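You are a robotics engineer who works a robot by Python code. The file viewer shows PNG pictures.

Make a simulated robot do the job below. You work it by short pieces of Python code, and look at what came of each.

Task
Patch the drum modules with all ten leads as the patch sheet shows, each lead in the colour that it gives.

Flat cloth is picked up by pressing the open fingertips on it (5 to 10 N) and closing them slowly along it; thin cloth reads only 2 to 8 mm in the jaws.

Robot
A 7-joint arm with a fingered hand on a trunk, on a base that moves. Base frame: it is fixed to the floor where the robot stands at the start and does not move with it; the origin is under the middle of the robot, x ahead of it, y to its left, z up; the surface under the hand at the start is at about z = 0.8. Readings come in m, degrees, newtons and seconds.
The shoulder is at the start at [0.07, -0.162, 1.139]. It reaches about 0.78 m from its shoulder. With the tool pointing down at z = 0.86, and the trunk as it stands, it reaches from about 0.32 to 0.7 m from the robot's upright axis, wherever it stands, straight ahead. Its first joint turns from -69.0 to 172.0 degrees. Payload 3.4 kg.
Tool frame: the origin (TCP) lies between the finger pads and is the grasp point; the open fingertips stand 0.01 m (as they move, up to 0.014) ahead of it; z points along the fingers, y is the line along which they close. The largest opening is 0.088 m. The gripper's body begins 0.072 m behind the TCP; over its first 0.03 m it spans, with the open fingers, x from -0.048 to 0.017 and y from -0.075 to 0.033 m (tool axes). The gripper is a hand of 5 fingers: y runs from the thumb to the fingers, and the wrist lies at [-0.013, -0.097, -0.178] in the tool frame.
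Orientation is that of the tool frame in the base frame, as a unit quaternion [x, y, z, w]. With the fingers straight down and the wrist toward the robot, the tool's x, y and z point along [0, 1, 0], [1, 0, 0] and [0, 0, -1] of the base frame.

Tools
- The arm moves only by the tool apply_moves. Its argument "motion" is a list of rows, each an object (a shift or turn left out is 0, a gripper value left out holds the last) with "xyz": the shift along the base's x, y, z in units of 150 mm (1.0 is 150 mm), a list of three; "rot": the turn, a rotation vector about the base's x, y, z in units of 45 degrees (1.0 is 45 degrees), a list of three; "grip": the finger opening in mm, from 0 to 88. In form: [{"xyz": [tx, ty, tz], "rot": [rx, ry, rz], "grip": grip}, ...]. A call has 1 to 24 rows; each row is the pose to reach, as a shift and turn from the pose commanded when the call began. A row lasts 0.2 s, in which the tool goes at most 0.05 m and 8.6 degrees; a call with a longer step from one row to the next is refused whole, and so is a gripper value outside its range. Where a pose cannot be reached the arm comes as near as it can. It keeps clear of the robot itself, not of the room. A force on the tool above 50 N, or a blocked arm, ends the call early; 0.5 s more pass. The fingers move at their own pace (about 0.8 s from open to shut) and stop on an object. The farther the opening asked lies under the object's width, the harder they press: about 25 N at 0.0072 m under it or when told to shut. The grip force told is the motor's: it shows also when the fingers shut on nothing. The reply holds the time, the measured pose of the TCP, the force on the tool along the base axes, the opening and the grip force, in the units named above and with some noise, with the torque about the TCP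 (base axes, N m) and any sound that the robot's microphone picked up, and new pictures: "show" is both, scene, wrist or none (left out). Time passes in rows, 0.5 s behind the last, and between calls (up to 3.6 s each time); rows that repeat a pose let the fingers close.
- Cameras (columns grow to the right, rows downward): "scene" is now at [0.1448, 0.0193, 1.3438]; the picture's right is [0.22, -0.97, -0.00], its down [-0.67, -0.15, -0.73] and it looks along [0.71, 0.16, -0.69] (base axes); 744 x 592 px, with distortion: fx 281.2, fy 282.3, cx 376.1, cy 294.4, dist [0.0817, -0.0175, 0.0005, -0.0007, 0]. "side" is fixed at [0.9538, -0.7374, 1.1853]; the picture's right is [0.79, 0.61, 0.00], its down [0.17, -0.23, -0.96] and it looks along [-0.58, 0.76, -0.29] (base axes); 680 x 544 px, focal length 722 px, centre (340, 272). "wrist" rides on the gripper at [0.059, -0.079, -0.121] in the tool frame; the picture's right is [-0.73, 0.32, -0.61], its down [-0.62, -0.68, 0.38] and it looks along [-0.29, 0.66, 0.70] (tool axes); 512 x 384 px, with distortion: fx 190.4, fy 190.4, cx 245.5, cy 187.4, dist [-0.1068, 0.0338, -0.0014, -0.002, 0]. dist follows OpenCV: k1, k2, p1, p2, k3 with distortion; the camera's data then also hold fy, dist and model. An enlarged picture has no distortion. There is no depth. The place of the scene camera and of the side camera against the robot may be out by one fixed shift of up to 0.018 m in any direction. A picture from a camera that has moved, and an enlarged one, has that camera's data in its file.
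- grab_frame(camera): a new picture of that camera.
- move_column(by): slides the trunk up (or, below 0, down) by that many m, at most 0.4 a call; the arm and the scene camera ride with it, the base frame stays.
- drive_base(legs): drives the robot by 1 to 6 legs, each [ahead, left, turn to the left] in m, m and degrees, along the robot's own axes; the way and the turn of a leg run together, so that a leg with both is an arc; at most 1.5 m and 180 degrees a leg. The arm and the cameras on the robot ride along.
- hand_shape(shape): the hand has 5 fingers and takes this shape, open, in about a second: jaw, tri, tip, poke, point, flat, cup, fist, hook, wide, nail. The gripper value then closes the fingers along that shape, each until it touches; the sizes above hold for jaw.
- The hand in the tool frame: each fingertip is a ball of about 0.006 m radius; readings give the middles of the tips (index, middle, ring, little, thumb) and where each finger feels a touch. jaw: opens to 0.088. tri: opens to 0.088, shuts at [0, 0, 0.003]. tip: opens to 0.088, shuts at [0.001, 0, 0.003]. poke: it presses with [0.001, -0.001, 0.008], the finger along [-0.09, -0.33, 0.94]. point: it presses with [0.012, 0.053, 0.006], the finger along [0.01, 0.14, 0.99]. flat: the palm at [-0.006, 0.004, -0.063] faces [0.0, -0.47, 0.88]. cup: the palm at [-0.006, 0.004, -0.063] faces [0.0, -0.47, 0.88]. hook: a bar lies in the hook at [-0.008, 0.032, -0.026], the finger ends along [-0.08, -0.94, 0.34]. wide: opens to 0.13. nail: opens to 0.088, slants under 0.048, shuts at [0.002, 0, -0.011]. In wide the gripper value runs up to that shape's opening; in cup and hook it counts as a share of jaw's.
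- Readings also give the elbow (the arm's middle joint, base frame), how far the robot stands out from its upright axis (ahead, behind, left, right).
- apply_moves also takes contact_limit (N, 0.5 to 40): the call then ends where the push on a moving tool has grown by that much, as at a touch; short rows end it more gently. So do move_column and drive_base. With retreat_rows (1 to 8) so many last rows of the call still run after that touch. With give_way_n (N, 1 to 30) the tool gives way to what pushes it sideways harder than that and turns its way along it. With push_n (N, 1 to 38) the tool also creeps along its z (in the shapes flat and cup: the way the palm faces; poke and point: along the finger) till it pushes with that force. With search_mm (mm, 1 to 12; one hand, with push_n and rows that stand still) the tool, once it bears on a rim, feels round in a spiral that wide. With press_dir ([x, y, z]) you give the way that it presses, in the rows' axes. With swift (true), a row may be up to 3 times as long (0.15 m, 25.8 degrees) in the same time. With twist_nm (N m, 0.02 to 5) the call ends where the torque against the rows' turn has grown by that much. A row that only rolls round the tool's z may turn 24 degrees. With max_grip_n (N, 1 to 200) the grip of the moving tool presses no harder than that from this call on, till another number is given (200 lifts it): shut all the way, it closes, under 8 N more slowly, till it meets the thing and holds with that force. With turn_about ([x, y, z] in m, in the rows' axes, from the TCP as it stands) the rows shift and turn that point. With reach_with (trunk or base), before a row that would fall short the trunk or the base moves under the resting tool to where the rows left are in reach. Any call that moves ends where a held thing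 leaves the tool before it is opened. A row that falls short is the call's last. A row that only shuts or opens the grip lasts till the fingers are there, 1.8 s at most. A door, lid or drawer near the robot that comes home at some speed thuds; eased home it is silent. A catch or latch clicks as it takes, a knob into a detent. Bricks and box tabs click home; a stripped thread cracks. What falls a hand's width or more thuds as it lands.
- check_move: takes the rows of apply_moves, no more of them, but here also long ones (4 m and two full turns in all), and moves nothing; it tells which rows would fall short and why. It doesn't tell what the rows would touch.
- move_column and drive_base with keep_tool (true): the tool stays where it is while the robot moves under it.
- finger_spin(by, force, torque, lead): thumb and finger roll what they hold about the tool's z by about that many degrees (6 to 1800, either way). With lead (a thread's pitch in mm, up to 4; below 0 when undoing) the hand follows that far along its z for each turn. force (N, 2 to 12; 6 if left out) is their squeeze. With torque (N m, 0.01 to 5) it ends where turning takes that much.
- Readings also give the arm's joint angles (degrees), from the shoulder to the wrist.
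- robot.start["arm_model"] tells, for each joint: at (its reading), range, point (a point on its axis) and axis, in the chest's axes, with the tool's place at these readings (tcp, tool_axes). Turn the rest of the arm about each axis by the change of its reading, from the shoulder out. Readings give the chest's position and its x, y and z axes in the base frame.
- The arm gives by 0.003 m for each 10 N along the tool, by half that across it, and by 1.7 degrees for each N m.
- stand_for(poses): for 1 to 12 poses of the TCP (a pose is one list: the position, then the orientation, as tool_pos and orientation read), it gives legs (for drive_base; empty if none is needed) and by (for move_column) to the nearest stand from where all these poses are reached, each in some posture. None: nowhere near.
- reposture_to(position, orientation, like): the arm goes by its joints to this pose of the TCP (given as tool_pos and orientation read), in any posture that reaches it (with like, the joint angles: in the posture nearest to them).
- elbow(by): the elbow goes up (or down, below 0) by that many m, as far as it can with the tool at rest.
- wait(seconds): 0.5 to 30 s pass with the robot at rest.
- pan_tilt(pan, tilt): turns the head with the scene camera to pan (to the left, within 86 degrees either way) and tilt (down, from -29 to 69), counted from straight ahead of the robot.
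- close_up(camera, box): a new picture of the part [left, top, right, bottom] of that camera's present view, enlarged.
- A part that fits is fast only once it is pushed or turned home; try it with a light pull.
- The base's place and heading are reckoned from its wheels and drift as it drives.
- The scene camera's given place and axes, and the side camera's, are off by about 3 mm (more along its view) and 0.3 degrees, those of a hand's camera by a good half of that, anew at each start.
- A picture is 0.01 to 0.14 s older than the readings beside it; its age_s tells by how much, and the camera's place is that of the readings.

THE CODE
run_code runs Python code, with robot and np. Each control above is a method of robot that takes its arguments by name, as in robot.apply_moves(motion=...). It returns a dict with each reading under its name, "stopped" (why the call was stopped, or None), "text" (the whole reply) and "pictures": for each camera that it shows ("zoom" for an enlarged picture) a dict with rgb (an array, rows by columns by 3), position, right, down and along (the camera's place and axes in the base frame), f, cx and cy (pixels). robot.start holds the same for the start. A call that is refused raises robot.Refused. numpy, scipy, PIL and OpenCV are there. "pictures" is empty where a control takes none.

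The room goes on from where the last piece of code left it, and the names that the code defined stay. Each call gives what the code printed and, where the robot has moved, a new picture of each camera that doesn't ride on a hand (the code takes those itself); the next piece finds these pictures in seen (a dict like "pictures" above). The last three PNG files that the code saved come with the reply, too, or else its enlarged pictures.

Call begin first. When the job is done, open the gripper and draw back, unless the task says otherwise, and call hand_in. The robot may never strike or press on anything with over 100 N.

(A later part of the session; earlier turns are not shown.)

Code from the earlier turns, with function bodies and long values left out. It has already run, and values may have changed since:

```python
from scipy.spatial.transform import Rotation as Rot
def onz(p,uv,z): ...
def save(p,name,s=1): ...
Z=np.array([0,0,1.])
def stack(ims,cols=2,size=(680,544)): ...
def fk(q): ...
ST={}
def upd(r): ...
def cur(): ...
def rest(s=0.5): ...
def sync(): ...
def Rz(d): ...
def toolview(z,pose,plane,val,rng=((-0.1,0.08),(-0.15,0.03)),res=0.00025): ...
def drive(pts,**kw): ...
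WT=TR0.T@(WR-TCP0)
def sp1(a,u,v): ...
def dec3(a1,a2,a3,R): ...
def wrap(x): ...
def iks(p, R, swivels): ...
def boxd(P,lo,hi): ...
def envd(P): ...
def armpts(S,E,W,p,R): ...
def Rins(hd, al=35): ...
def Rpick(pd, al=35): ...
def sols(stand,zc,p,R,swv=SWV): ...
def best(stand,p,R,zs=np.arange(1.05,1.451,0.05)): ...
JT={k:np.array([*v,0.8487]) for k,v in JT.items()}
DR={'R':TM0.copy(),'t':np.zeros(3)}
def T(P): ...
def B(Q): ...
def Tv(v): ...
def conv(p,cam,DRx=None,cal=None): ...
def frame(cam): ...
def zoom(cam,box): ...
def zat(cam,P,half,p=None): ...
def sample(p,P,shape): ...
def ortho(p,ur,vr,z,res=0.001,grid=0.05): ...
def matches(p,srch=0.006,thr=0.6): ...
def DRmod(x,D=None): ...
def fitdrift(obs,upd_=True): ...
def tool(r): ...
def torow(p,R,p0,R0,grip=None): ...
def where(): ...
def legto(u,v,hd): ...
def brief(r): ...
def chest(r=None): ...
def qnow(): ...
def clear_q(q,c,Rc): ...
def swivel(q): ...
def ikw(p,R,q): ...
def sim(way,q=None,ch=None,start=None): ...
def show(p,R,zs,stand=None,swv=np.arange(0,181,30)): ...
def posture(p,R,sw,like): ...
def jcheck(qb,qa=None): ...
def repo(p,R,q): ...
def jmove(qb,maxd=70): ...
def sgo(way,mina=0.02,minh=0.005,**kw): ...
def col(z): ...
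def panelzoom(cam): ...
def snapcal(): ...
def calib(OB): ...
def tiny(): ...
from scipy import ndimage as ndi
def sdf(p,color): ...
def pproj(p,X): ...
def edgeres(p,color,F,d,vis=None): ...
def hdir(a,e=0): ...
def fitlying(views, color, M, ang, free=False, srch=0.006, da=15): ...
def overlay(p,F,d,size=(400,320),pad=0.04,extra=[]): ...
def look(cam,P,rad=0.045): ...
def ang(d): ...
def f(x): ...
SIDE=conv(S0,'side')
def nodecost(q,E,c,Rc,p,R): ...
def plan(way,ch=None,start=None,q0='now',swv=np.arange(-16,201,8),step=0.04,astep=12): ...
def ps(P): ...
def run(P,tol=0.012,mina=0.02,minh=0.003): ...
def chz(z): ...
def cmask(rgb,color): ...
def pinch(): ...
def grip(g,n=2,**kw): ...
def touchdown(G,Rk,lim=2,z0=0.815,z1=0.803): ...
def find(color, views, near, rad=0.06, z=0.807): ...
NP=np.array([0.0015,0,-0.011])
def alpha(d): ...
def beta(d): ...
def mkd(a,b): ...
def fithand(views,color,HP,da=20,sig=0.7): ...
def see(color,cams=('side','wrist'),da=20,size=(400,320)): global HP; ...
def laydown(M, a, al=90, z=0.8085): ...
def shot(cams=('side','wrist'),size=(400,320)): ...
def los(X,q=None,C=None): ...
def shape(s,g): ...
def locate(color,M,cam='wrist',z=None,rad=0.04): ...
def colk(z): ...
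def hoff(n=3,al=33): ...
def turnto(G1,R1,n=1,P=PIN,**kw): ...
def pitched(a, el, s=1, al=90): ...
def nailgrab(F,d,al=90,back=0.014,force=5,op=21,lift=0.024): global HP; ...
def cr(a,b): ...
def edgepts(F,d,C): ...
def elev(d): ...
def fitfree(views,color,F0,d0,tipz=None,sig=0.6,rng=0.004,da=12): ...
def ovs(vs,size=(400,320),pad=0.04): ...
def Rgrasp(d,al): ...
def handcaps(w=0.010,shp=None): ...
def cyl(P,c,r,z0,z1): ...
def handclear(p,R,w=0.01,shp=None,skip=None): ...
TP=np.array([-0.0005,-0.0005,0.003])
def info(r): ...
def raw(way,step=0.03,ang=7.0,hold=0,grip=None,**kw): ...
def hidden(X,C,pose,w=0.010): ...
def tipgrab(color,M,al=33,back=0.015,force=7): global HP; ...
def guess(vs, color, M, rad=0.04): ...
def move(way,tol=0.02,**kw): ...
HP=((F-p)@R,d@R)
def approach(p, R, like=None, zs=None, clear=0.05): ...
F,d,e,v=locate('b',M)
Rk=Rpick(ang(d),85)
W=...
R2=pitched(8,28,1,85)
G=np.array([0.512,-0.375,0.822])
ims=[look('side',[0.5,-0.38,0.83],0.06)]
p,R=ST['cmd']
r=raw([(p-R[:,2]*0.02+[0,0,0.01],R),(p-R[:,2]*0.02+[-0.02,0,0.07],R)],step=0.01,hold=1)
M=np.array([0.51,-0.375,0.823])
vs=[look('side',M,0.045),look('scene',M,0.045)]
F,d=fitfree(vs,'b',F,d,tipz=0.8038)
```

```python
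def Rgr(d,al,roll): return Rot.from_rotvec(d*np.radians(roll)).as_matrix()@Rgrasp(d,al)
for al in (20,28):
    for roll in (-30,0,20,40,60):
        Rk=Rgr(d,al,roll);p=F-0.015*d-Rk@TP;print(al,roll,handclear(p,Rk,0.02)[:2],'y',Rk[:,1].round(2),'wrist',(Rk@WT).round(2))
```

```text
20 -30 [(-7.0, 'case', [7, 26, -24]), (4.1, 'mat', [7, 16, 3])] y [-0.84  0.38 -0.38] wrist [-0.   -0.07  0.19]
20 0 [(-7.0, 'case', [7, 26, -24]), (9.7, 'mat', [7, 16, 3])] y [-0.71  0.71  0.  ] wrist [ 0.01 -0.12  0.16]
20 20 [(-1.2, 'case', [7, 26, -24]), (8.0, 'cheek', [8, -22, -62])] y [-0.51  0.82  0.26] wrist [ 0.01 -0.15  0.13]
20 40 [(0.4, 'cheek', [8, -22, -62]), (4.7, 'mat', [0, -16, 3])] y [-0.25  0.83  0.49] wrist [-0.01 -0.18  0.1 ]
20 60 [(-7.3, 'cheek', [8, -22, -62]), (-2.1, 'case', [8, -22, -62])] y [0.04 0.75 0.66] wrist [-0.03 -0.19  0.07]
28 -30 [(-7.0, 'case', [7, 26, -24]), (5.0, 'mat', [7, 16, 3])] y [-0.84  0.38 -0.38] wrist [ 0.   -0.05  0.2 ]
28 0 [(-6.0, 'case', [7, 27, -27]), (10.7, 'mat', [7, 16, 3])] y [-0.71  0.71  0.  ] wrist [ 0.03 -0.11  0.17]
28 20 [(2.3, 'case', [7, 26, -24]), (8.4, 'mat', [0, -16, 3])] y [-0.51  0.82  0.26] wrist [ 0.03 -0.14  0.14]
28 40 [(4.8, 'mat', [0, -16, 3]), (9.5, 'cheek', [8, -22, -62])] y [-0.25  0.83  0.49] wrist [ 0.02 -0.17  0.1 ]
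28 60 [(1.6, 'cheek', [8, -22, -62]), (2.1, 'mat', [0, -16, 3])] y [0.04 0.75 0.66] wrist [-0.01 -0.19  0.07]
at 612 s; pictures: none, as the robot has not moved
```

```python
def trigrab(color,F,d,al,roll,back=0.015,force=4.5,tipz=0.8038,op=20,cams=('side','wrist')):
    global HP
    G=F-back*d;vs=[look(c,G,0.04) for c in cams];F,d=fitfree(vs,color,F,d,tipz=tipz,rng=0.002,da=6);ims=ovs(vs)
    Rk=Rgr(d,al,roll);p=F-back*d-Rk@TP;hc=handclear(p,Rk,op/1e3);print(hc)
    save(stack(ims,2,(400,320)),'f.png');assert hc[0][0]>1.0
    sgo([(p-Rk[:,2]*0.03,Rk)],grip=op,quiet=True,minh=-0.001)
    r=raw([(p,Rk)],step=0.004,hold=2,contact_limit=2);assert not r['stopped'],r['text']
    e=cur()[0]-p
    if np.linalg.norm(e)>0.0008: raw([(p-e,Rk)],hold=1)
    r=grip(0,8,max_grip_n=force);info(r)
    p,R=cur();HP=((F-p)@R,d@R)
    p,R=ST['cmd'];r=raw([(p+[0,0,0.03],R)],step=0.008,hold=2);info(r)
    return ims
Rk=Rgr(d,30,30);p=F-0.015*d-Rk@TP
sgo([(cur()[0]+[0,0,0.03],cur()[1])],quiet=True)
approach(p+[0,-0.005,0.07],Rk,like=[1,45,-11,100,40,-40,-15]);rest();print(los(F))
ims=trigrab('b',F,d,30,30)
ims+=shot();save(stack(ims,4,(400,320)),'f.png')
```

```text
t=616 tcp [ 0.512  -0.3837  0.8944] F [0.1 0.8 0.5] w 0.0232 g 0.1 elb [ 0.572 -0.775  1.137] q [-14, 61, -13, 94, 35, -6, 7] 
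0.06532008391517759
tip [ 0.5284 -0.3583  0.8025] ang 45.4 el -40.1 n 80 score 0.084 offs [-0.2 -0.1 -0.3  0.5]
[(5.9, 'mat', [0, -16, 3]), (8.5, 'case', [7, 26, -24]), (16.7, 'cheek', [8, -22, -62])]
w 0.0034 g 4.2 F [0.7 0.5 0.5] tips [[8.0, 6.1, 4.9], [-7.3, 6.3, 2.8], [-1.0, -9.9, 1.8]] touch [[4.5, 2.5, 2.2], [-4.0, 3.8, 7.0], [-0.2, -5.9, 3.3]]  
w 0.0026 g 4.6 F [ 0.9 -0.7  0.4] tips [[8.6, 5.8, 4.2], [-7.3, 6.3, 2.8], [-1.0, -9.9, 1.8]] touch [[4.4, 3.4, 1.9], [-3.7, 3.4, 7.5], [-0.1, -5.0, 2.4]]
at 624 s; pictures: scene, side, f.png
```

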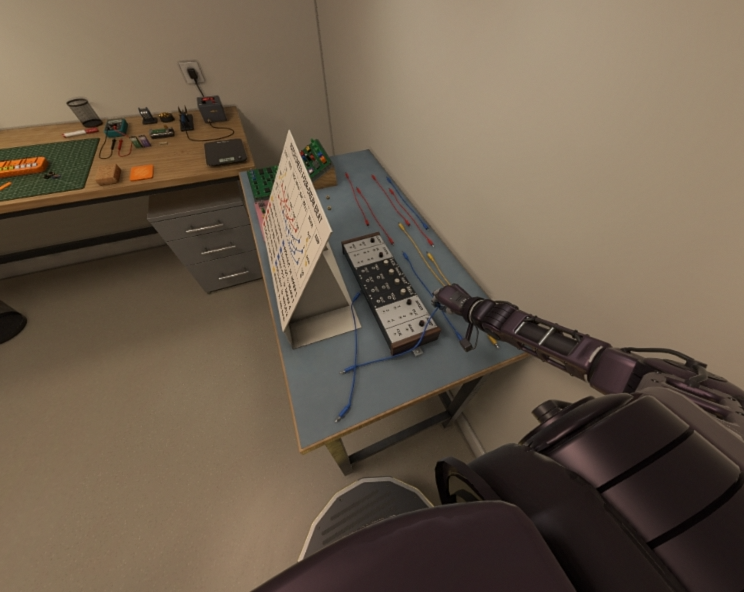

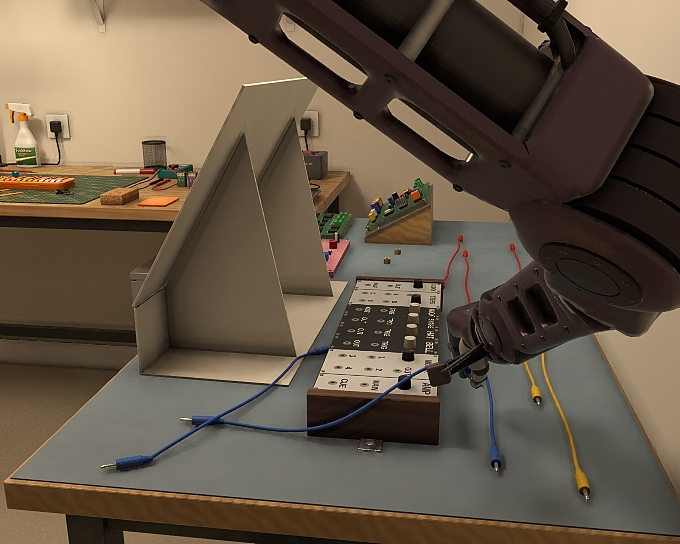

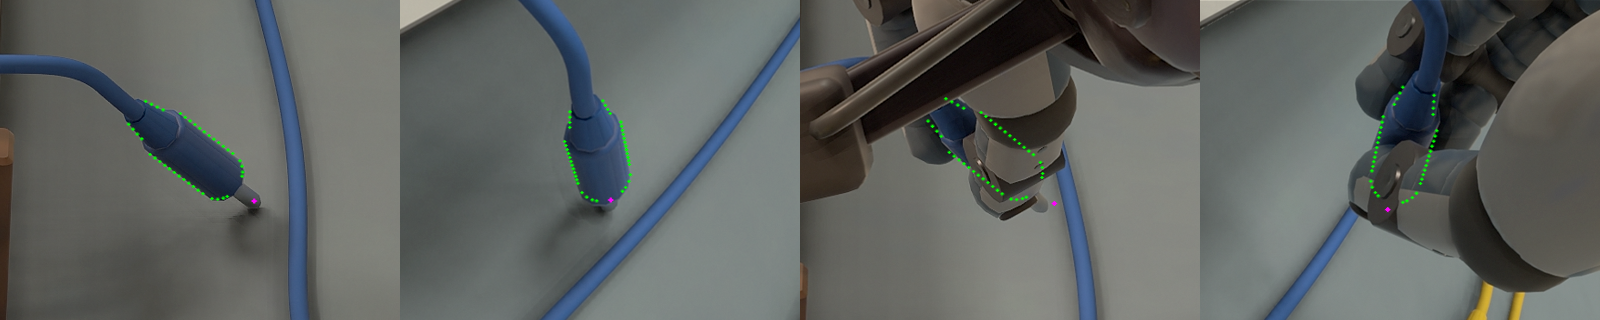

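```python
p,R=ST['cmd'];sgo([(p+[0,0,0.04],R)],quiet=True)
G=np.array([0.41,-0.385,0.91]);vs=[]
r=sgo(turnto(G,Rins(105,26)),step=0.015,ang=4,hold=2);info(r);print(los(G))
vs.append(look('side',G-[0,0,0.01],0.04));vs.append(look('wrist',G,0.04))
r=sgo(turnto(G,Rins(70,26)),ang=4,hold=2);info(r);print(los(G))
if los(G)<0.025:
    c=ST['cmd'];r=upd(robot.elbow(by=0.06));brief(r);print(los(G));rest()
vs.append(look('side',G-[0,0,0.01],0.04));vs.append(look('wrist',G,0.04));info(ST['r'])
save(stack([overlay(v,v['pose'][0]+v['pose'][1]@HP[0],v['pose'][1]@HP[1],(400,320),0.035) for v in vs],4,(400,320)),'f.png')
```

```text
t=629 tcp [ 0.4121 -0.3864  0.9125] F [0.4 0.6 0.8] w 0.0021 g 4.8 elb [ 0.468 -0.775  1.032] q [-7, 32, 6, 110, 28, -60, 47] 
w 0.0021 g 4.8 F [0.4 0.6 0.8] tips [[8.6, 5.8, 4.2], [-6.9, 6.2, 3.5], [0.5, -8.5, 3.3]] touch [[5.6, 4.5, 1.6], [-4.1, 4.2, 6.0], [0.6, -3.3, 4.3]]  
-0.04778827507492232
t=632 tcp [ 0.4091 -0.3852  0.9128] F [ 0.6 -0.6 -0.7] w 0.0020 g 4.9 elb [ 0.363 -0.762  0.99 ] q [-3, 11, 7, 115, -12, -76, 71] 
w 0.0020 g 4.9 F [ 0.6 -0.6 -0.7] tips [[8.6, 5.8, 4.2], [-6.9, 6.2, 3.5], [0.5, -8.5, 3.3]] touch [[5.1, 4.3, 1.9], [-5.0, 4.0, 5.3], [1.3, -4.1, 2.4]]  
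0.031343407675647084
w 0.0020 g 4.9 F [ 0.6 -0.6 -0.7] tips [[8.6, 5.8, 4.2], [-6.9, 6.2, 3.5], [0.5, -8.5, 3.3]] touch [[5.1, 4.3, 1.9], [-5.0, 4.0, 5.3], [1.3, -4.1, 2.4]]
at 632 s; pictures: scene, side, f.png
```

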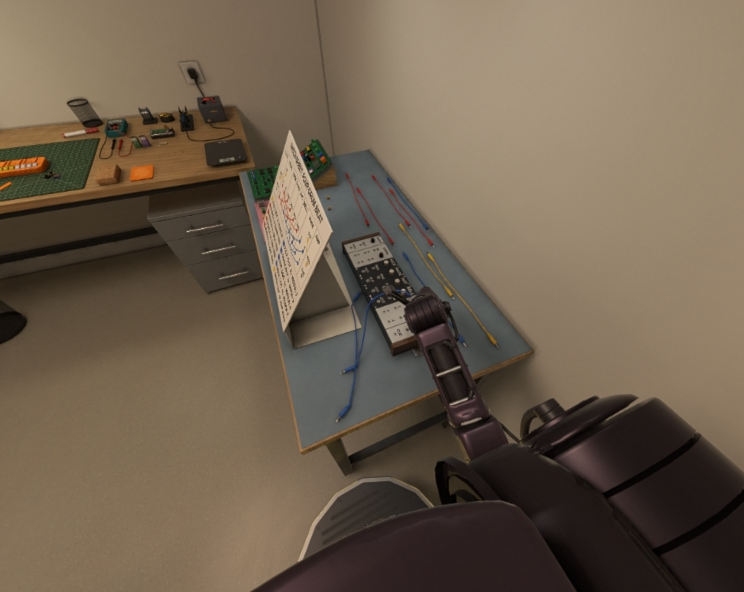

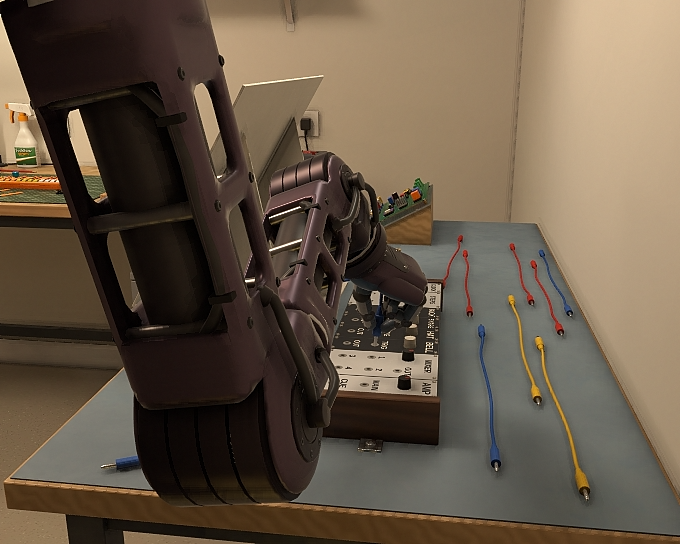

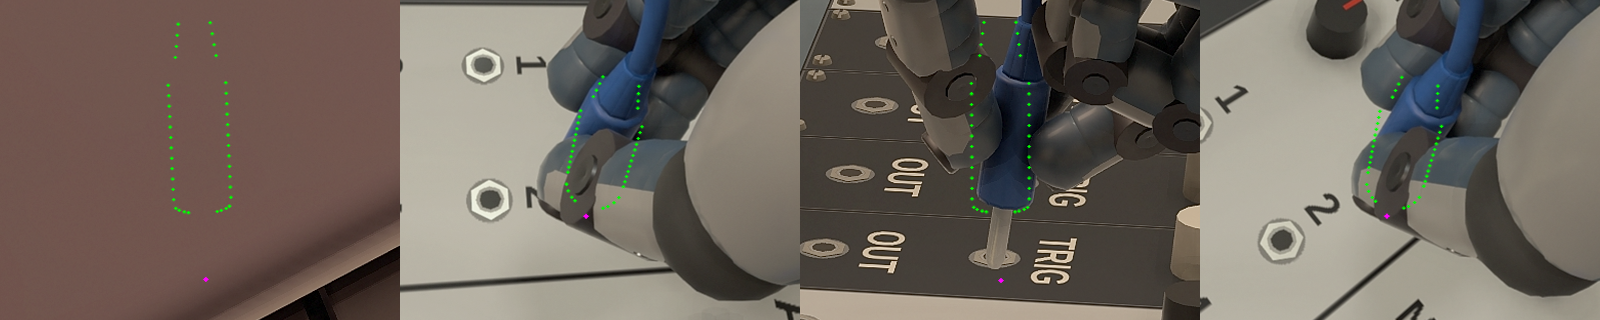

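```python
def totool(v):
    p,R=v['pose'];q=dict(v);q['position']=(v['position']-p)@R
    for k in('right','down','along'): q[k]=v[k]@R
    q['pose']=(np.zeros(3),np.eye(3));return q
def fithand(vs,color,HP,rng=0.003,da=12,sig=0.6):
    tv=[totool(v) for v in vs]
    for v,t in zip(vs,tv): t['sdf'+color]=sdf(v,color)
    import io,contextlib
    with contextlib.redirect_stdout(io.StringIO()) as o: F,d=fitfree(tv,color,HP[0],HP[1],sig=sig,rng=rng,da=da)
    print('in hand: tip',((F+0.014*d)*1e3).round(1),'alpha %.1f beta %.1f'%(alpha(d),beta(d)),o.getvalue()[o.getvalue().find(' n '):].strip())
    return (F,d),ovs(tv,pad=0.035)
HP1,ims=fithand(vs[2:4],'b',(HP[0],mkd(20,0)))
r=upd(robot.elbow(by=0.16));brief(r);sync()
r=sgo(turnto(G,Rins(110,20)),ang=4,hold=2);info(r);print(los(G))
vs2=[look('side',G-[0,0,0.01],0.04),look('wrist',G,0.04)]
HP2,im2=fithand(vs2,'b',HP1)
HP3,im3=fithand(vs[2:4]+vs2,'b',HP1)
save(stack(ims+im2+im3,4,(400,320)),'f.png')
```

```text
in hand: tip [-9.9  0.8 29.6] alpha 19.7 beta -5.4 n 43 score 0.075 offs [-1.1  0.1  0.4 -0.4]
t=634 tcp [ 0.4094 -0.3849  0.9128] F [ 0.2 -0.   0.4] w 0.0016 g 4.5 elb [ 0.554 -0.668  1.146] q [28, 61, -62, 115, 8, -79, 137] 
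t=637 tcp [ 0.4144 -0.385   0.9119] F [0.7 0.  0.1] w 0.0016 g 4.6 elb [ 0.584 -0.687  1.205] q [35, 73, -70, 108, 23, -35, 93] 
w 0.0016 g 4.6 F [0.7 0.  0.1] tips [[7.8, 6.7, 4.1], [-6.9, 6.2, 3.5], [0.3, -9.7, 3.0]] touch [[5.2, 4.2, 2.7], [-3.5, 4.0, 5.9], [-0.1, -3.9, 2.9]]  
0.07085220835759395
in hand: tip [-7.5  3.9 31.5] alpha 18.3 beta 2.8 n 39 score 0.052 offs [-1.2  0.1  1.1  0.1]
in hand: tip [-8.   1.8 31.6] alpha 18.1 beta -3.6 n 80 score 0.112 offs [-0.5 -0.1  2.6 -1.  -1.6 -0.   0.2  0.8]
at 637 s; pictures: scene, side, f.png
```

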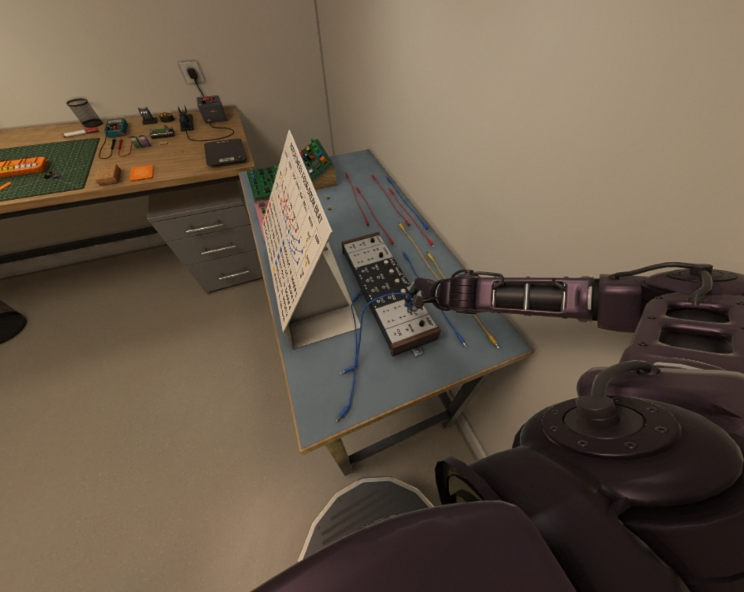

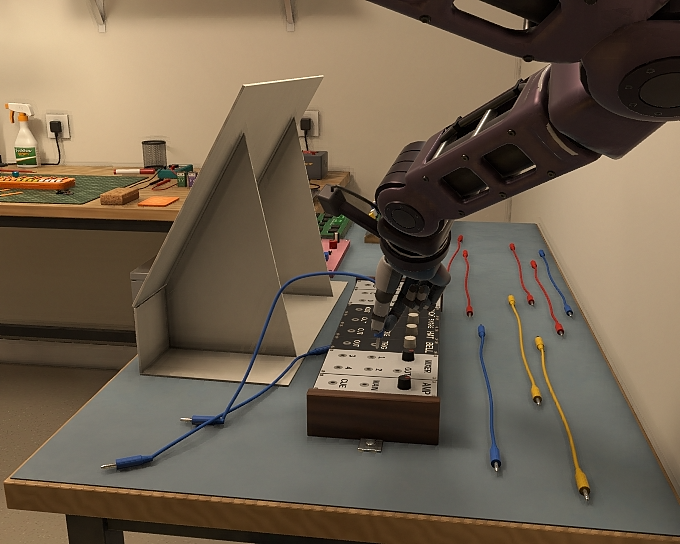

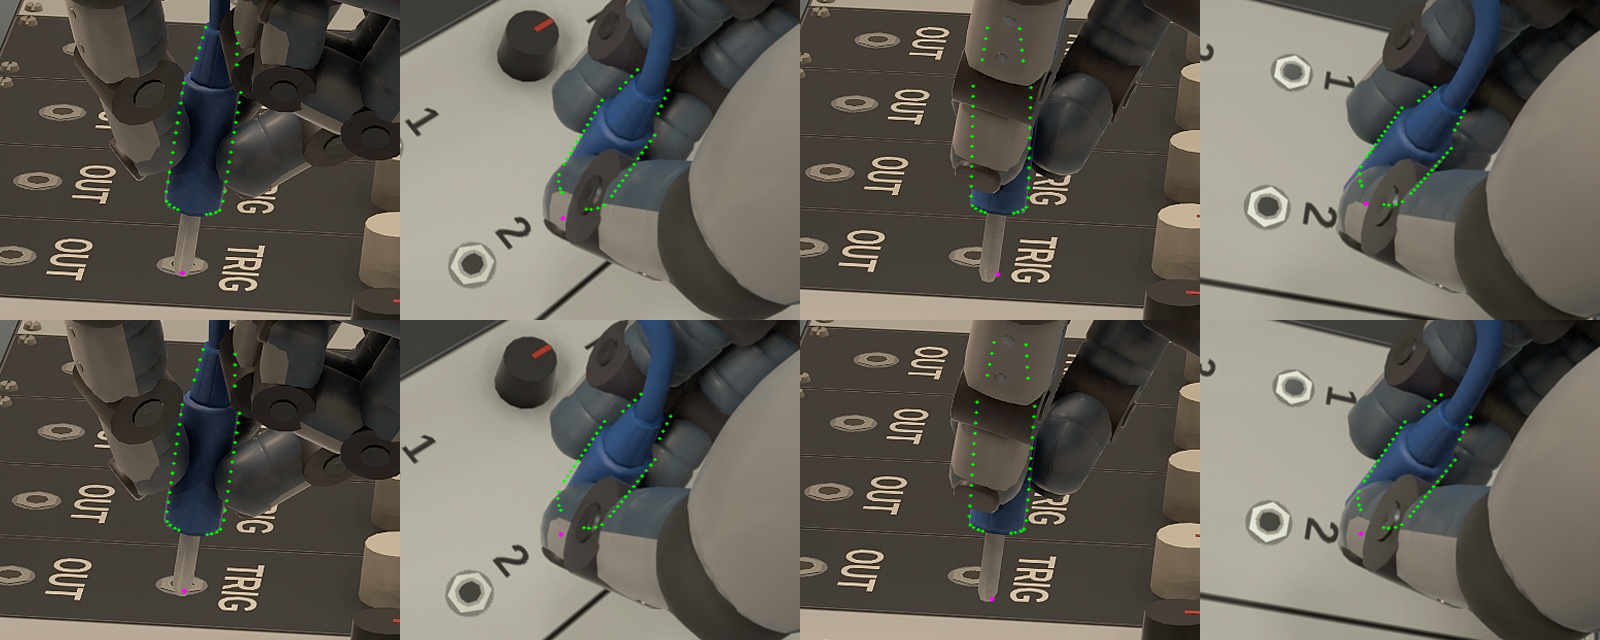

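```python
v3=look('scene',G-[0,0,0.01],0.04)
HP,ims=fithand(vs2+[v3],'b',HP2)
p,R=cur();print('world tip',p+R@(HP[0]+0.014*HP[1]),'dir',R@HP[1])
save(stack(ims,3,(500,400)),'f.png')
```

```text
in hand: tip [-7.4 -1.5 30.7] alpha 17.4 beta -5.9 n 58 score 0.043 offs [-0.7  0.   0.2  0.1  0.2 -0.2]
world tip [ 0.4107 -0.3853  0.8805] dir [-0.0684 -0.0794 -0.9945]
at 637 s; pictures: f.png
```

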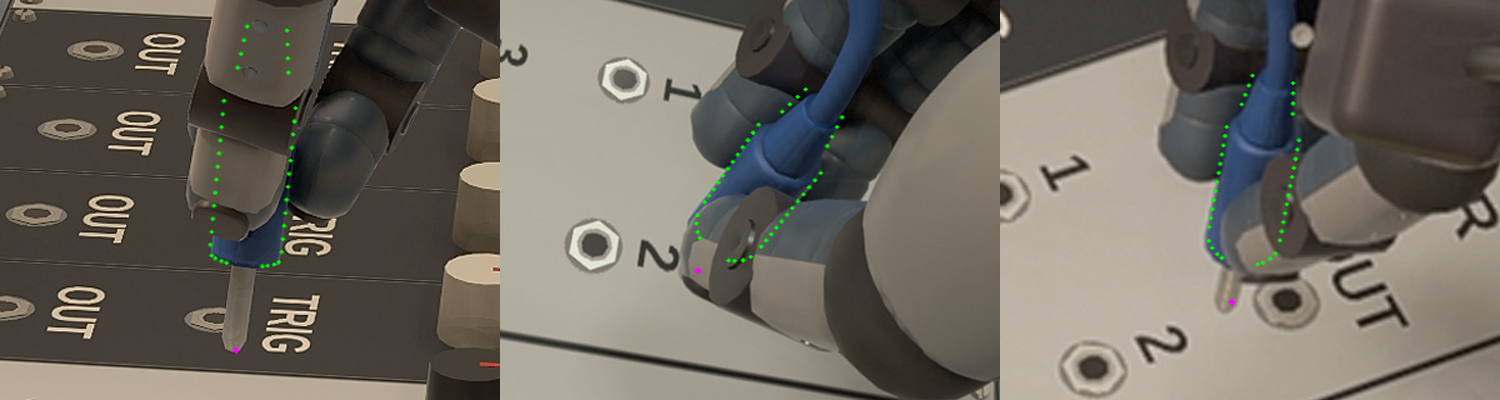

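```python
def upright(R,d):
    w=R@d;ax=cr(w,-Z);s=np.linalg.norm(ax)
    return R if s<1e-6 else Rot.from_rotvec(ax/s*np.arcsin(min(s,1))).as_matrix()@R
def tipT(): return HP[0]+0.014*HP[1]
def measure(color,cams=('side','wrist','scene'),da=5,rng=0.0015):
    global HP
    p,R=cur();X=p+R@(HP[0]-0.006*HP[1]);vs=[look(c,X,0.04) for c in cams];HP,ims=fithand(vs,color,HP,rng=rng,da=da);ST['vs']=vs
    p,R=cur();print('   world tip',p+R@tipT(),'tilt',np.degrees(R@HP[1])[:2].round(1));return ims
J=JT['M4'];R=upright(cur()[1],HP[1])
print(handclear(J-[0,0,0.014]-R@tipT(),R))
r=sgo([(J+[0,0,0.025]-R@tipT(),R),(J+[0,0,0.006]-R@tipT(),R)],step=0.012,ang=3,hold=2);info(r);print(los(J))
ims=measure('b');save(stack(ims,3,(500,400)),'f.png')
```

```text
[(8.2, 'case', [0, -12, 3]), (36.9, 'cheek', [0, -20, -14]), (39.9, 'knob', [-35, 3, -36])]
t=639 tcp [ 0.3699 -0.3734  0.8861] F [-0.2  0.1  0.7] w 0.0016 g 4.6 elb [ 0.564 -0.673  1.16 ] q [31, 63, -69, 107, 5, -44, 101] 
w 0.0016 g 4.6 F [-0.2  0.1  0.7] tips [[7.8, 6.7, 4.1], [-6.9, 6.2, 3.5], [1.3, -10.1, 2.5]] touch [[4.9, 4.3, 3.2], [-4.4, 2.4, 6.7], [1.0, -4.7, 3.2]]  
0.07285476434923799
in hand: tip [-7.4  2.8 32.7] alpha 15.6 beta -2.6 n 49 score 0.066 offs [-2.2  0.1  0.7 -0.   0.1 -0.1]
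   world tip [ 0.369  -0.3666  0.8531] tilt [-0.7  3.8]
at 639 s; pictures: scene, side, f.png
```

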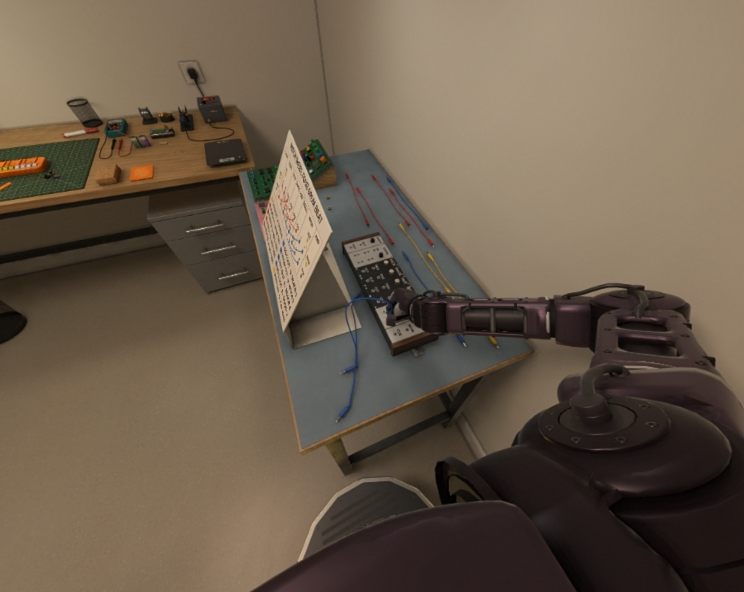

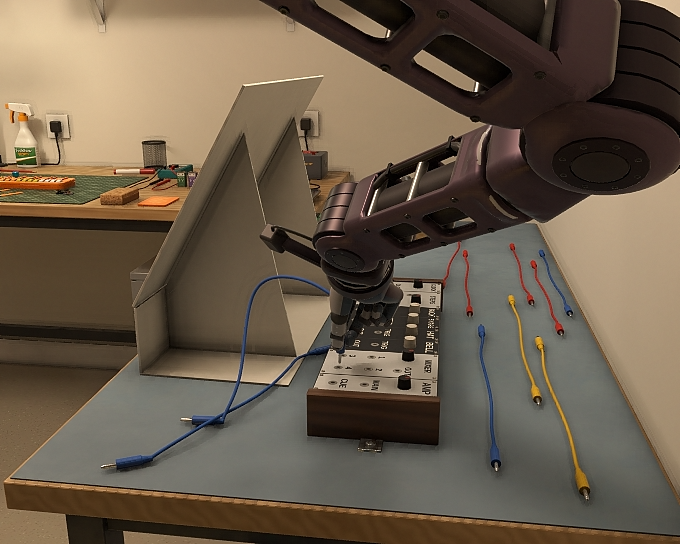

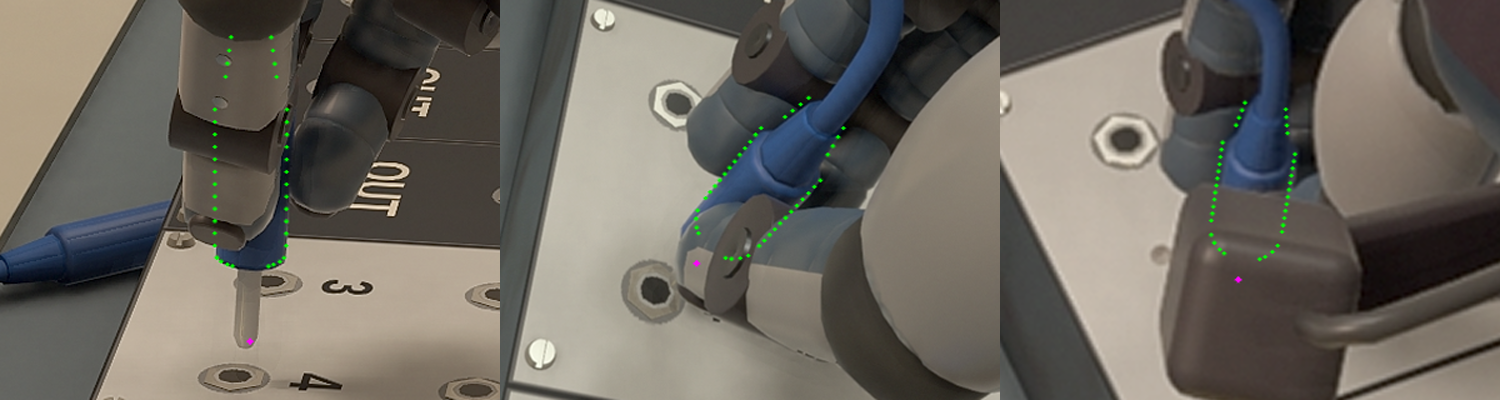

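```python
z=panelzoom('wrist');ms=matches(z,0.004);e=np.array([onz(z,m[1],0.8487)-m[0] for m in ms]);print(len(ms),(e[:,:2]*1e3).round(1).T,[m[0][:2].round(3).tolist() for m in ms])
vs=ST['vs'];ims=[]
for v in vs[:2]:
    im=(255*(v['rgb']/255.)**0.6).astype('u1');m=sdf(v,'b')<0;im[m^ndi.binary_erosion(m)]=(255,255,0);ims.append(im)
save(stack(ims,2,(680,544)),'f.png')
```

```text
19 [[ 0.   0.1  0.   0.1  0.   0.1 -0.  -0.  -0.2 -0.  -0.2 -0.1 -0.1 -0.4 -0.2  0.2  0.  -0.2 -0.8]
 [ 0.4  0.1  0.2  0.2  0.1  0.  -0.1 -0.2 -0.3 -0.3 -0.2 -0.3 -0.3  0.1  0.2  0.4  0.3  0.   0.1]] [[0.404, -0.062], [0.37, -0.062], [0.404, -0.102], [0.37, -0.102], [0.404, -0.136], [0.37, -0.136], [0.404, -0.174], [0.37, -0.174], [0.404, -0.215], [0.37, -0.215], [0.404, -0.256], [0.37, -0.256], [0.37, -0.297], [0.404, -0.41], [0.37, -0.41], [0.466, -0.061], [0.466, -0.118], [0.466, -0.174], [0.466, -0.41]]
at 639 s; pictures: f.png
```

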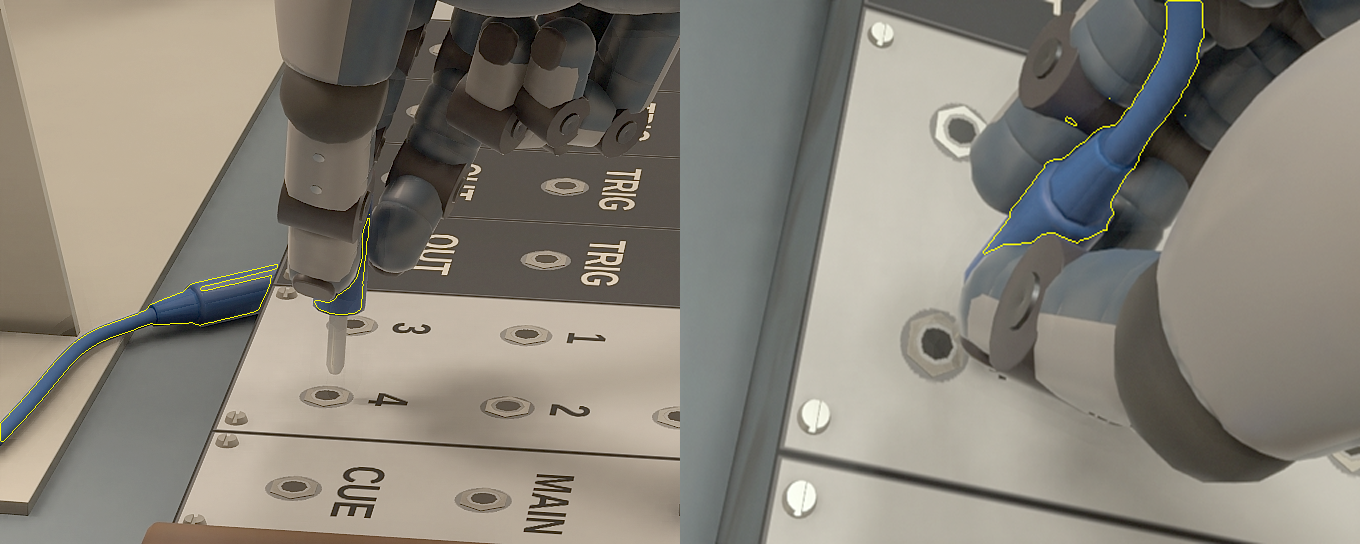

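```python
import inspect
names=[n for n,v in globals().items() if inspect.isfunction(v)]
HP=(np.array([-7.4,-1.5,30.7])/1e3-0.014*mkd(17.4,-5.9),mkd(17.4,-5.9))
J=JT['M4'];p,R=cur();print('tip by HP',p+R@tipT(),'tilt',np.degrees(R@HP[1])[:2].round(1),'J',J)
vs=[look(c,J+[0,0,0.018],0.035) for c in('side','wrist','scene')]
ims=[overlay(v,p+R@HP[0],R@HP[1],(600,480),0.035,extra=[J]) for v in vs]
save(stack(ims+[frame('side')],2,(600,480)),'a.png')
```

```text
tip by HP [ 0.3684 -0.3711  0.8546] tilt [0.1 0.1] J [ 0.365  -0.3695  0.8487]
at 639 s; pictures: a.png
```

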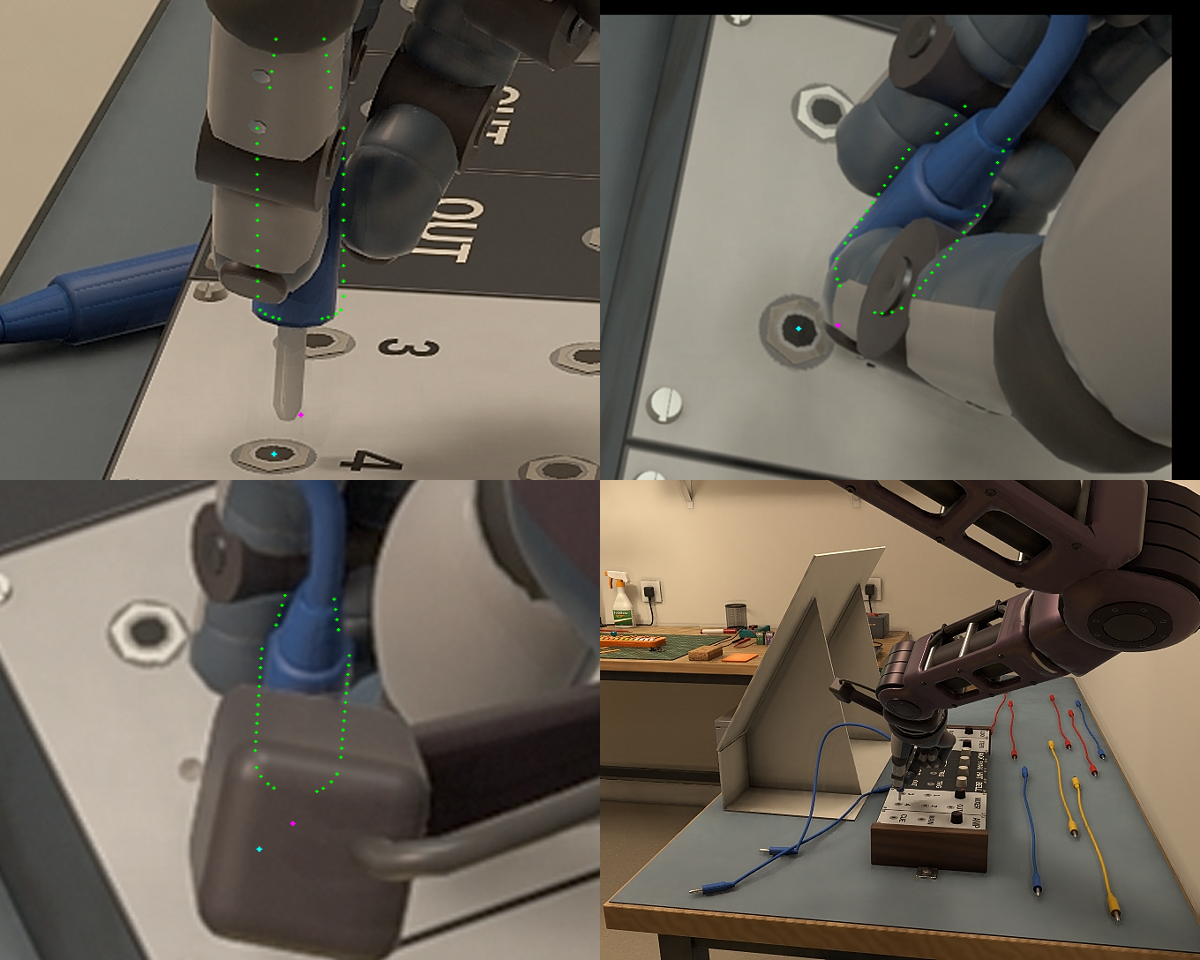

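```python
print(SIDE['position'],SIDE['right'],SIDE['down'])
HP=(HP[0]+R.T@np.array([-0.0013,0,0]),HP[1])
p,R=ST['cmd'];pm,Rm=cur();e=J-(pm+Rm@tipT());e[0]=-0.0016;e[1]=0.001;print(e)
r=raw([(p+[e[0],e[1],-0.002],R)],hold=2);info(r)
p,R=ST['cmd']
r=raw([(p+[0,0,-0.010],R)],step=0.0006,contact_limit=1.5);info(r)
p,R=cur();print('tip',p+R@tipT())
vs=[look(c,J+[0,0,0.012],0.03) for c in('side','wrist')]
save(stack([overlay(v,p+R@HP[0],R@HP[1],(600,480),0.03,extra=[J]) for v in vs],2,(600,480)),'a.png')
```

```text
[ 0.4745 -1.1056  1.1818] [0.9895 0.1445 0.0006] [ 0.0419 -0.2828 -0.9583]
[-0.0016  0.001  -0.0059]
w 0.0015 g 5.1 F [-0.8 -0.2  0.3] tips [[7.8, 6.7, 4.1], [-6.9, 6.2, 3.5], [1.3, -10.1, 2.5]] touch [[4.8, 3.5, 3.4], [-3.7, 3.3, 6.2], [1.3, -3.5, 2.0]]  
w 0.0007 g 4.8 F [0.3 0.5 0.2] tips [[8.1, 5.8, 3.5], [-7.0, 5.7, 4.0], [-0.1, -8.9, 2.7]] touch [[5.1, 4.2, 2.9], [-4.2, 3.2, 5.8], [-0.2, -4.0, 3.5]]  stopped in row 13: the force on the tool changed by as much as was asked; the commanded pose now lies on the row's line, as far along as the tool got
tip [ 0.365  -0.3696  0.8454]
at 643 s; pictures: scene, side, a.png
```

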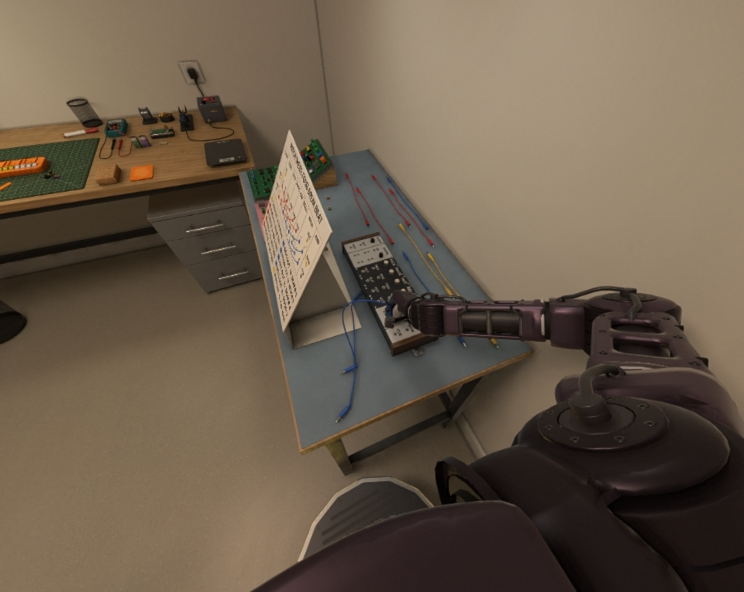

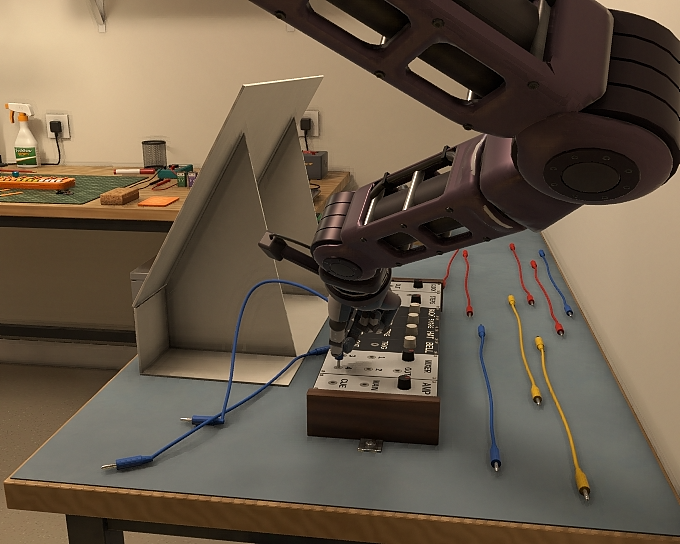

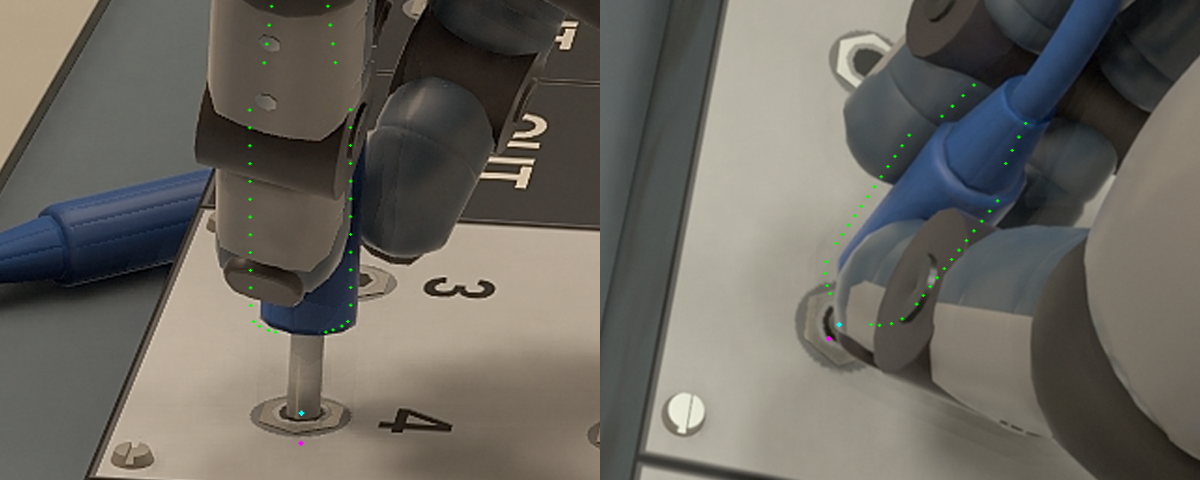

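```python
for i in range(5):
    p,R=ST['cmd']
    r=raw([(p+[0,0,-0.0015],R)],step=0.00075,hold=2)
    p,R=cur();print('tipz %.4f'%(p+R@tipT())[2],'meanF',Tv(r['mean force']).round(2),r.get('sound'),end=' ');info(r)
    if Tv(r['mean force'])[2]>3.5 or r['stopped']: break
print(r['text'])
vs=[look(c,J+[0,0,0.012],0.03) for c in('side','wrist')]
save(stack([overlay(v,p+R@HP[0],R@HP[1],(600,480),0.03,extra=[J]) for v in vs],2,(600,480)),'a.png')
```

```text
tipz 0.8454 meanF [ 0.6  -0.09  1.35] None w 0.0013 g 4.8 F [0.9 0.  2.2] tips [[6.8, 6.5, 4.0], [-7.9, 5.5, 4.9], [0.0, -8.8, 2.4]] touch [[4.8, 3.8, 2.8], [-5.6, 3.1, 6.9], [-0.5, -4.4, 2.6]]  
tipz 0.8447 meanF [ 0.43 -0.18  2.56] None w 0.0013 g 4.5 F [ 0.8 -0.5  3.3] tips [[6.8, 6.5, 4.0], [-7.9, 5.5, 4.9], [-0.2, -8.0, 1.1]] touch [[4.7, 4.4, 2.5], [-4.2, 3.1, 7.2], [-0.4, -4.1, 2.7]]  
tipz 0.8422 meanF [0.17 0.17 1.98] None w 0.0013 g 5.0 F [0.9 0.9 2.8] tips [[6.8, 6.5, 4.0], [-7.9, 5.5, 4.9], [-0.2, -8.0, 1.1]] touch [[4.8, 4.1, 2.9], [-4.6, 4.3, 7.1], [0.5, -4.5, 3.0]]  
tipz 0.8419 meanF [0.52 0.08 3.14] None w 0.0013 g 4.4 F [0.6 0.4 3.2] tips [[6.8, 6.5, 4.0], [-7.9, 5.5, 4.9], [-0.2, -8.0, 1.1]] touch [[4.7, 4.8, 2.8], [-5.2, 4.2, 7.7], [-0.1, -4.1, 2.6]]  
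tipz 0.8423 meanF [ 0.49 -0.16  4.15] None w 0.0013 g 4.4 F [-0.1  0.5  3.8] tips [[8.6, 5.9, 4.6], [-7.9, 5.5, 4.9], [-0.2, -8.0, 1.1]] touch [[5.0, 5.3, 1.5], [-4.5, 4.4, 7.5], [1.2, -4.6, 2.7]]  
clock: 647.4
tool_pos: [0.4826, -0.1408, 0.8705]
orientation: [-0.133, 0.978, 0.032, -0.155]
force: [-0.3, 0.4, 3.8]
mean force: [0.5, 0.13, 4.15]
wrist_torque: [-0.02, 0.01, -0.01]
grip_width: 0.0013
grasp_force: 4.4
shape: tri
fingertips: [[0.0086, 0.0059, 0.0046], [-0.0079, 0.0055, 0.0049], [-0.0206, -0.0047, -0.0531], [-0.0302, -0.0059, -0.0568], [-0.0002, -0.008, 0.0011]]
touch: [[0.005, 0.0053, 0.0015], [-0.0045, 0.0044, 0.0075], -, -, [0.0012, -0.0046, 0.0027]]
joint angles: [29.9, 60.8, -69.1, 104.5, 3.4, -42.5, 101.6]
elbow: [0.7965, -0.2923, 1.1419]
joints allow a turn about the tool's z of: [110.0, -330.0]
trunk travel left (down, up): [-0.777, 0.163]
robot x, y, heading: [0.5392, -0.6643, 123.9]
stands out: [0.503, 0.261, 0.261, 0.492]
chest position: [0.5422, -0.6668, 1.2909]
chest axes: [[-0.5567, 0.8307, 0.0002], [-0.8307, -0.5567, 0.0019], [0.0017, 0.0009, 1.0]]
head pan, tilt: [-24.9, 52.1]
at 647 s; pictures: scene, side, a.png
```

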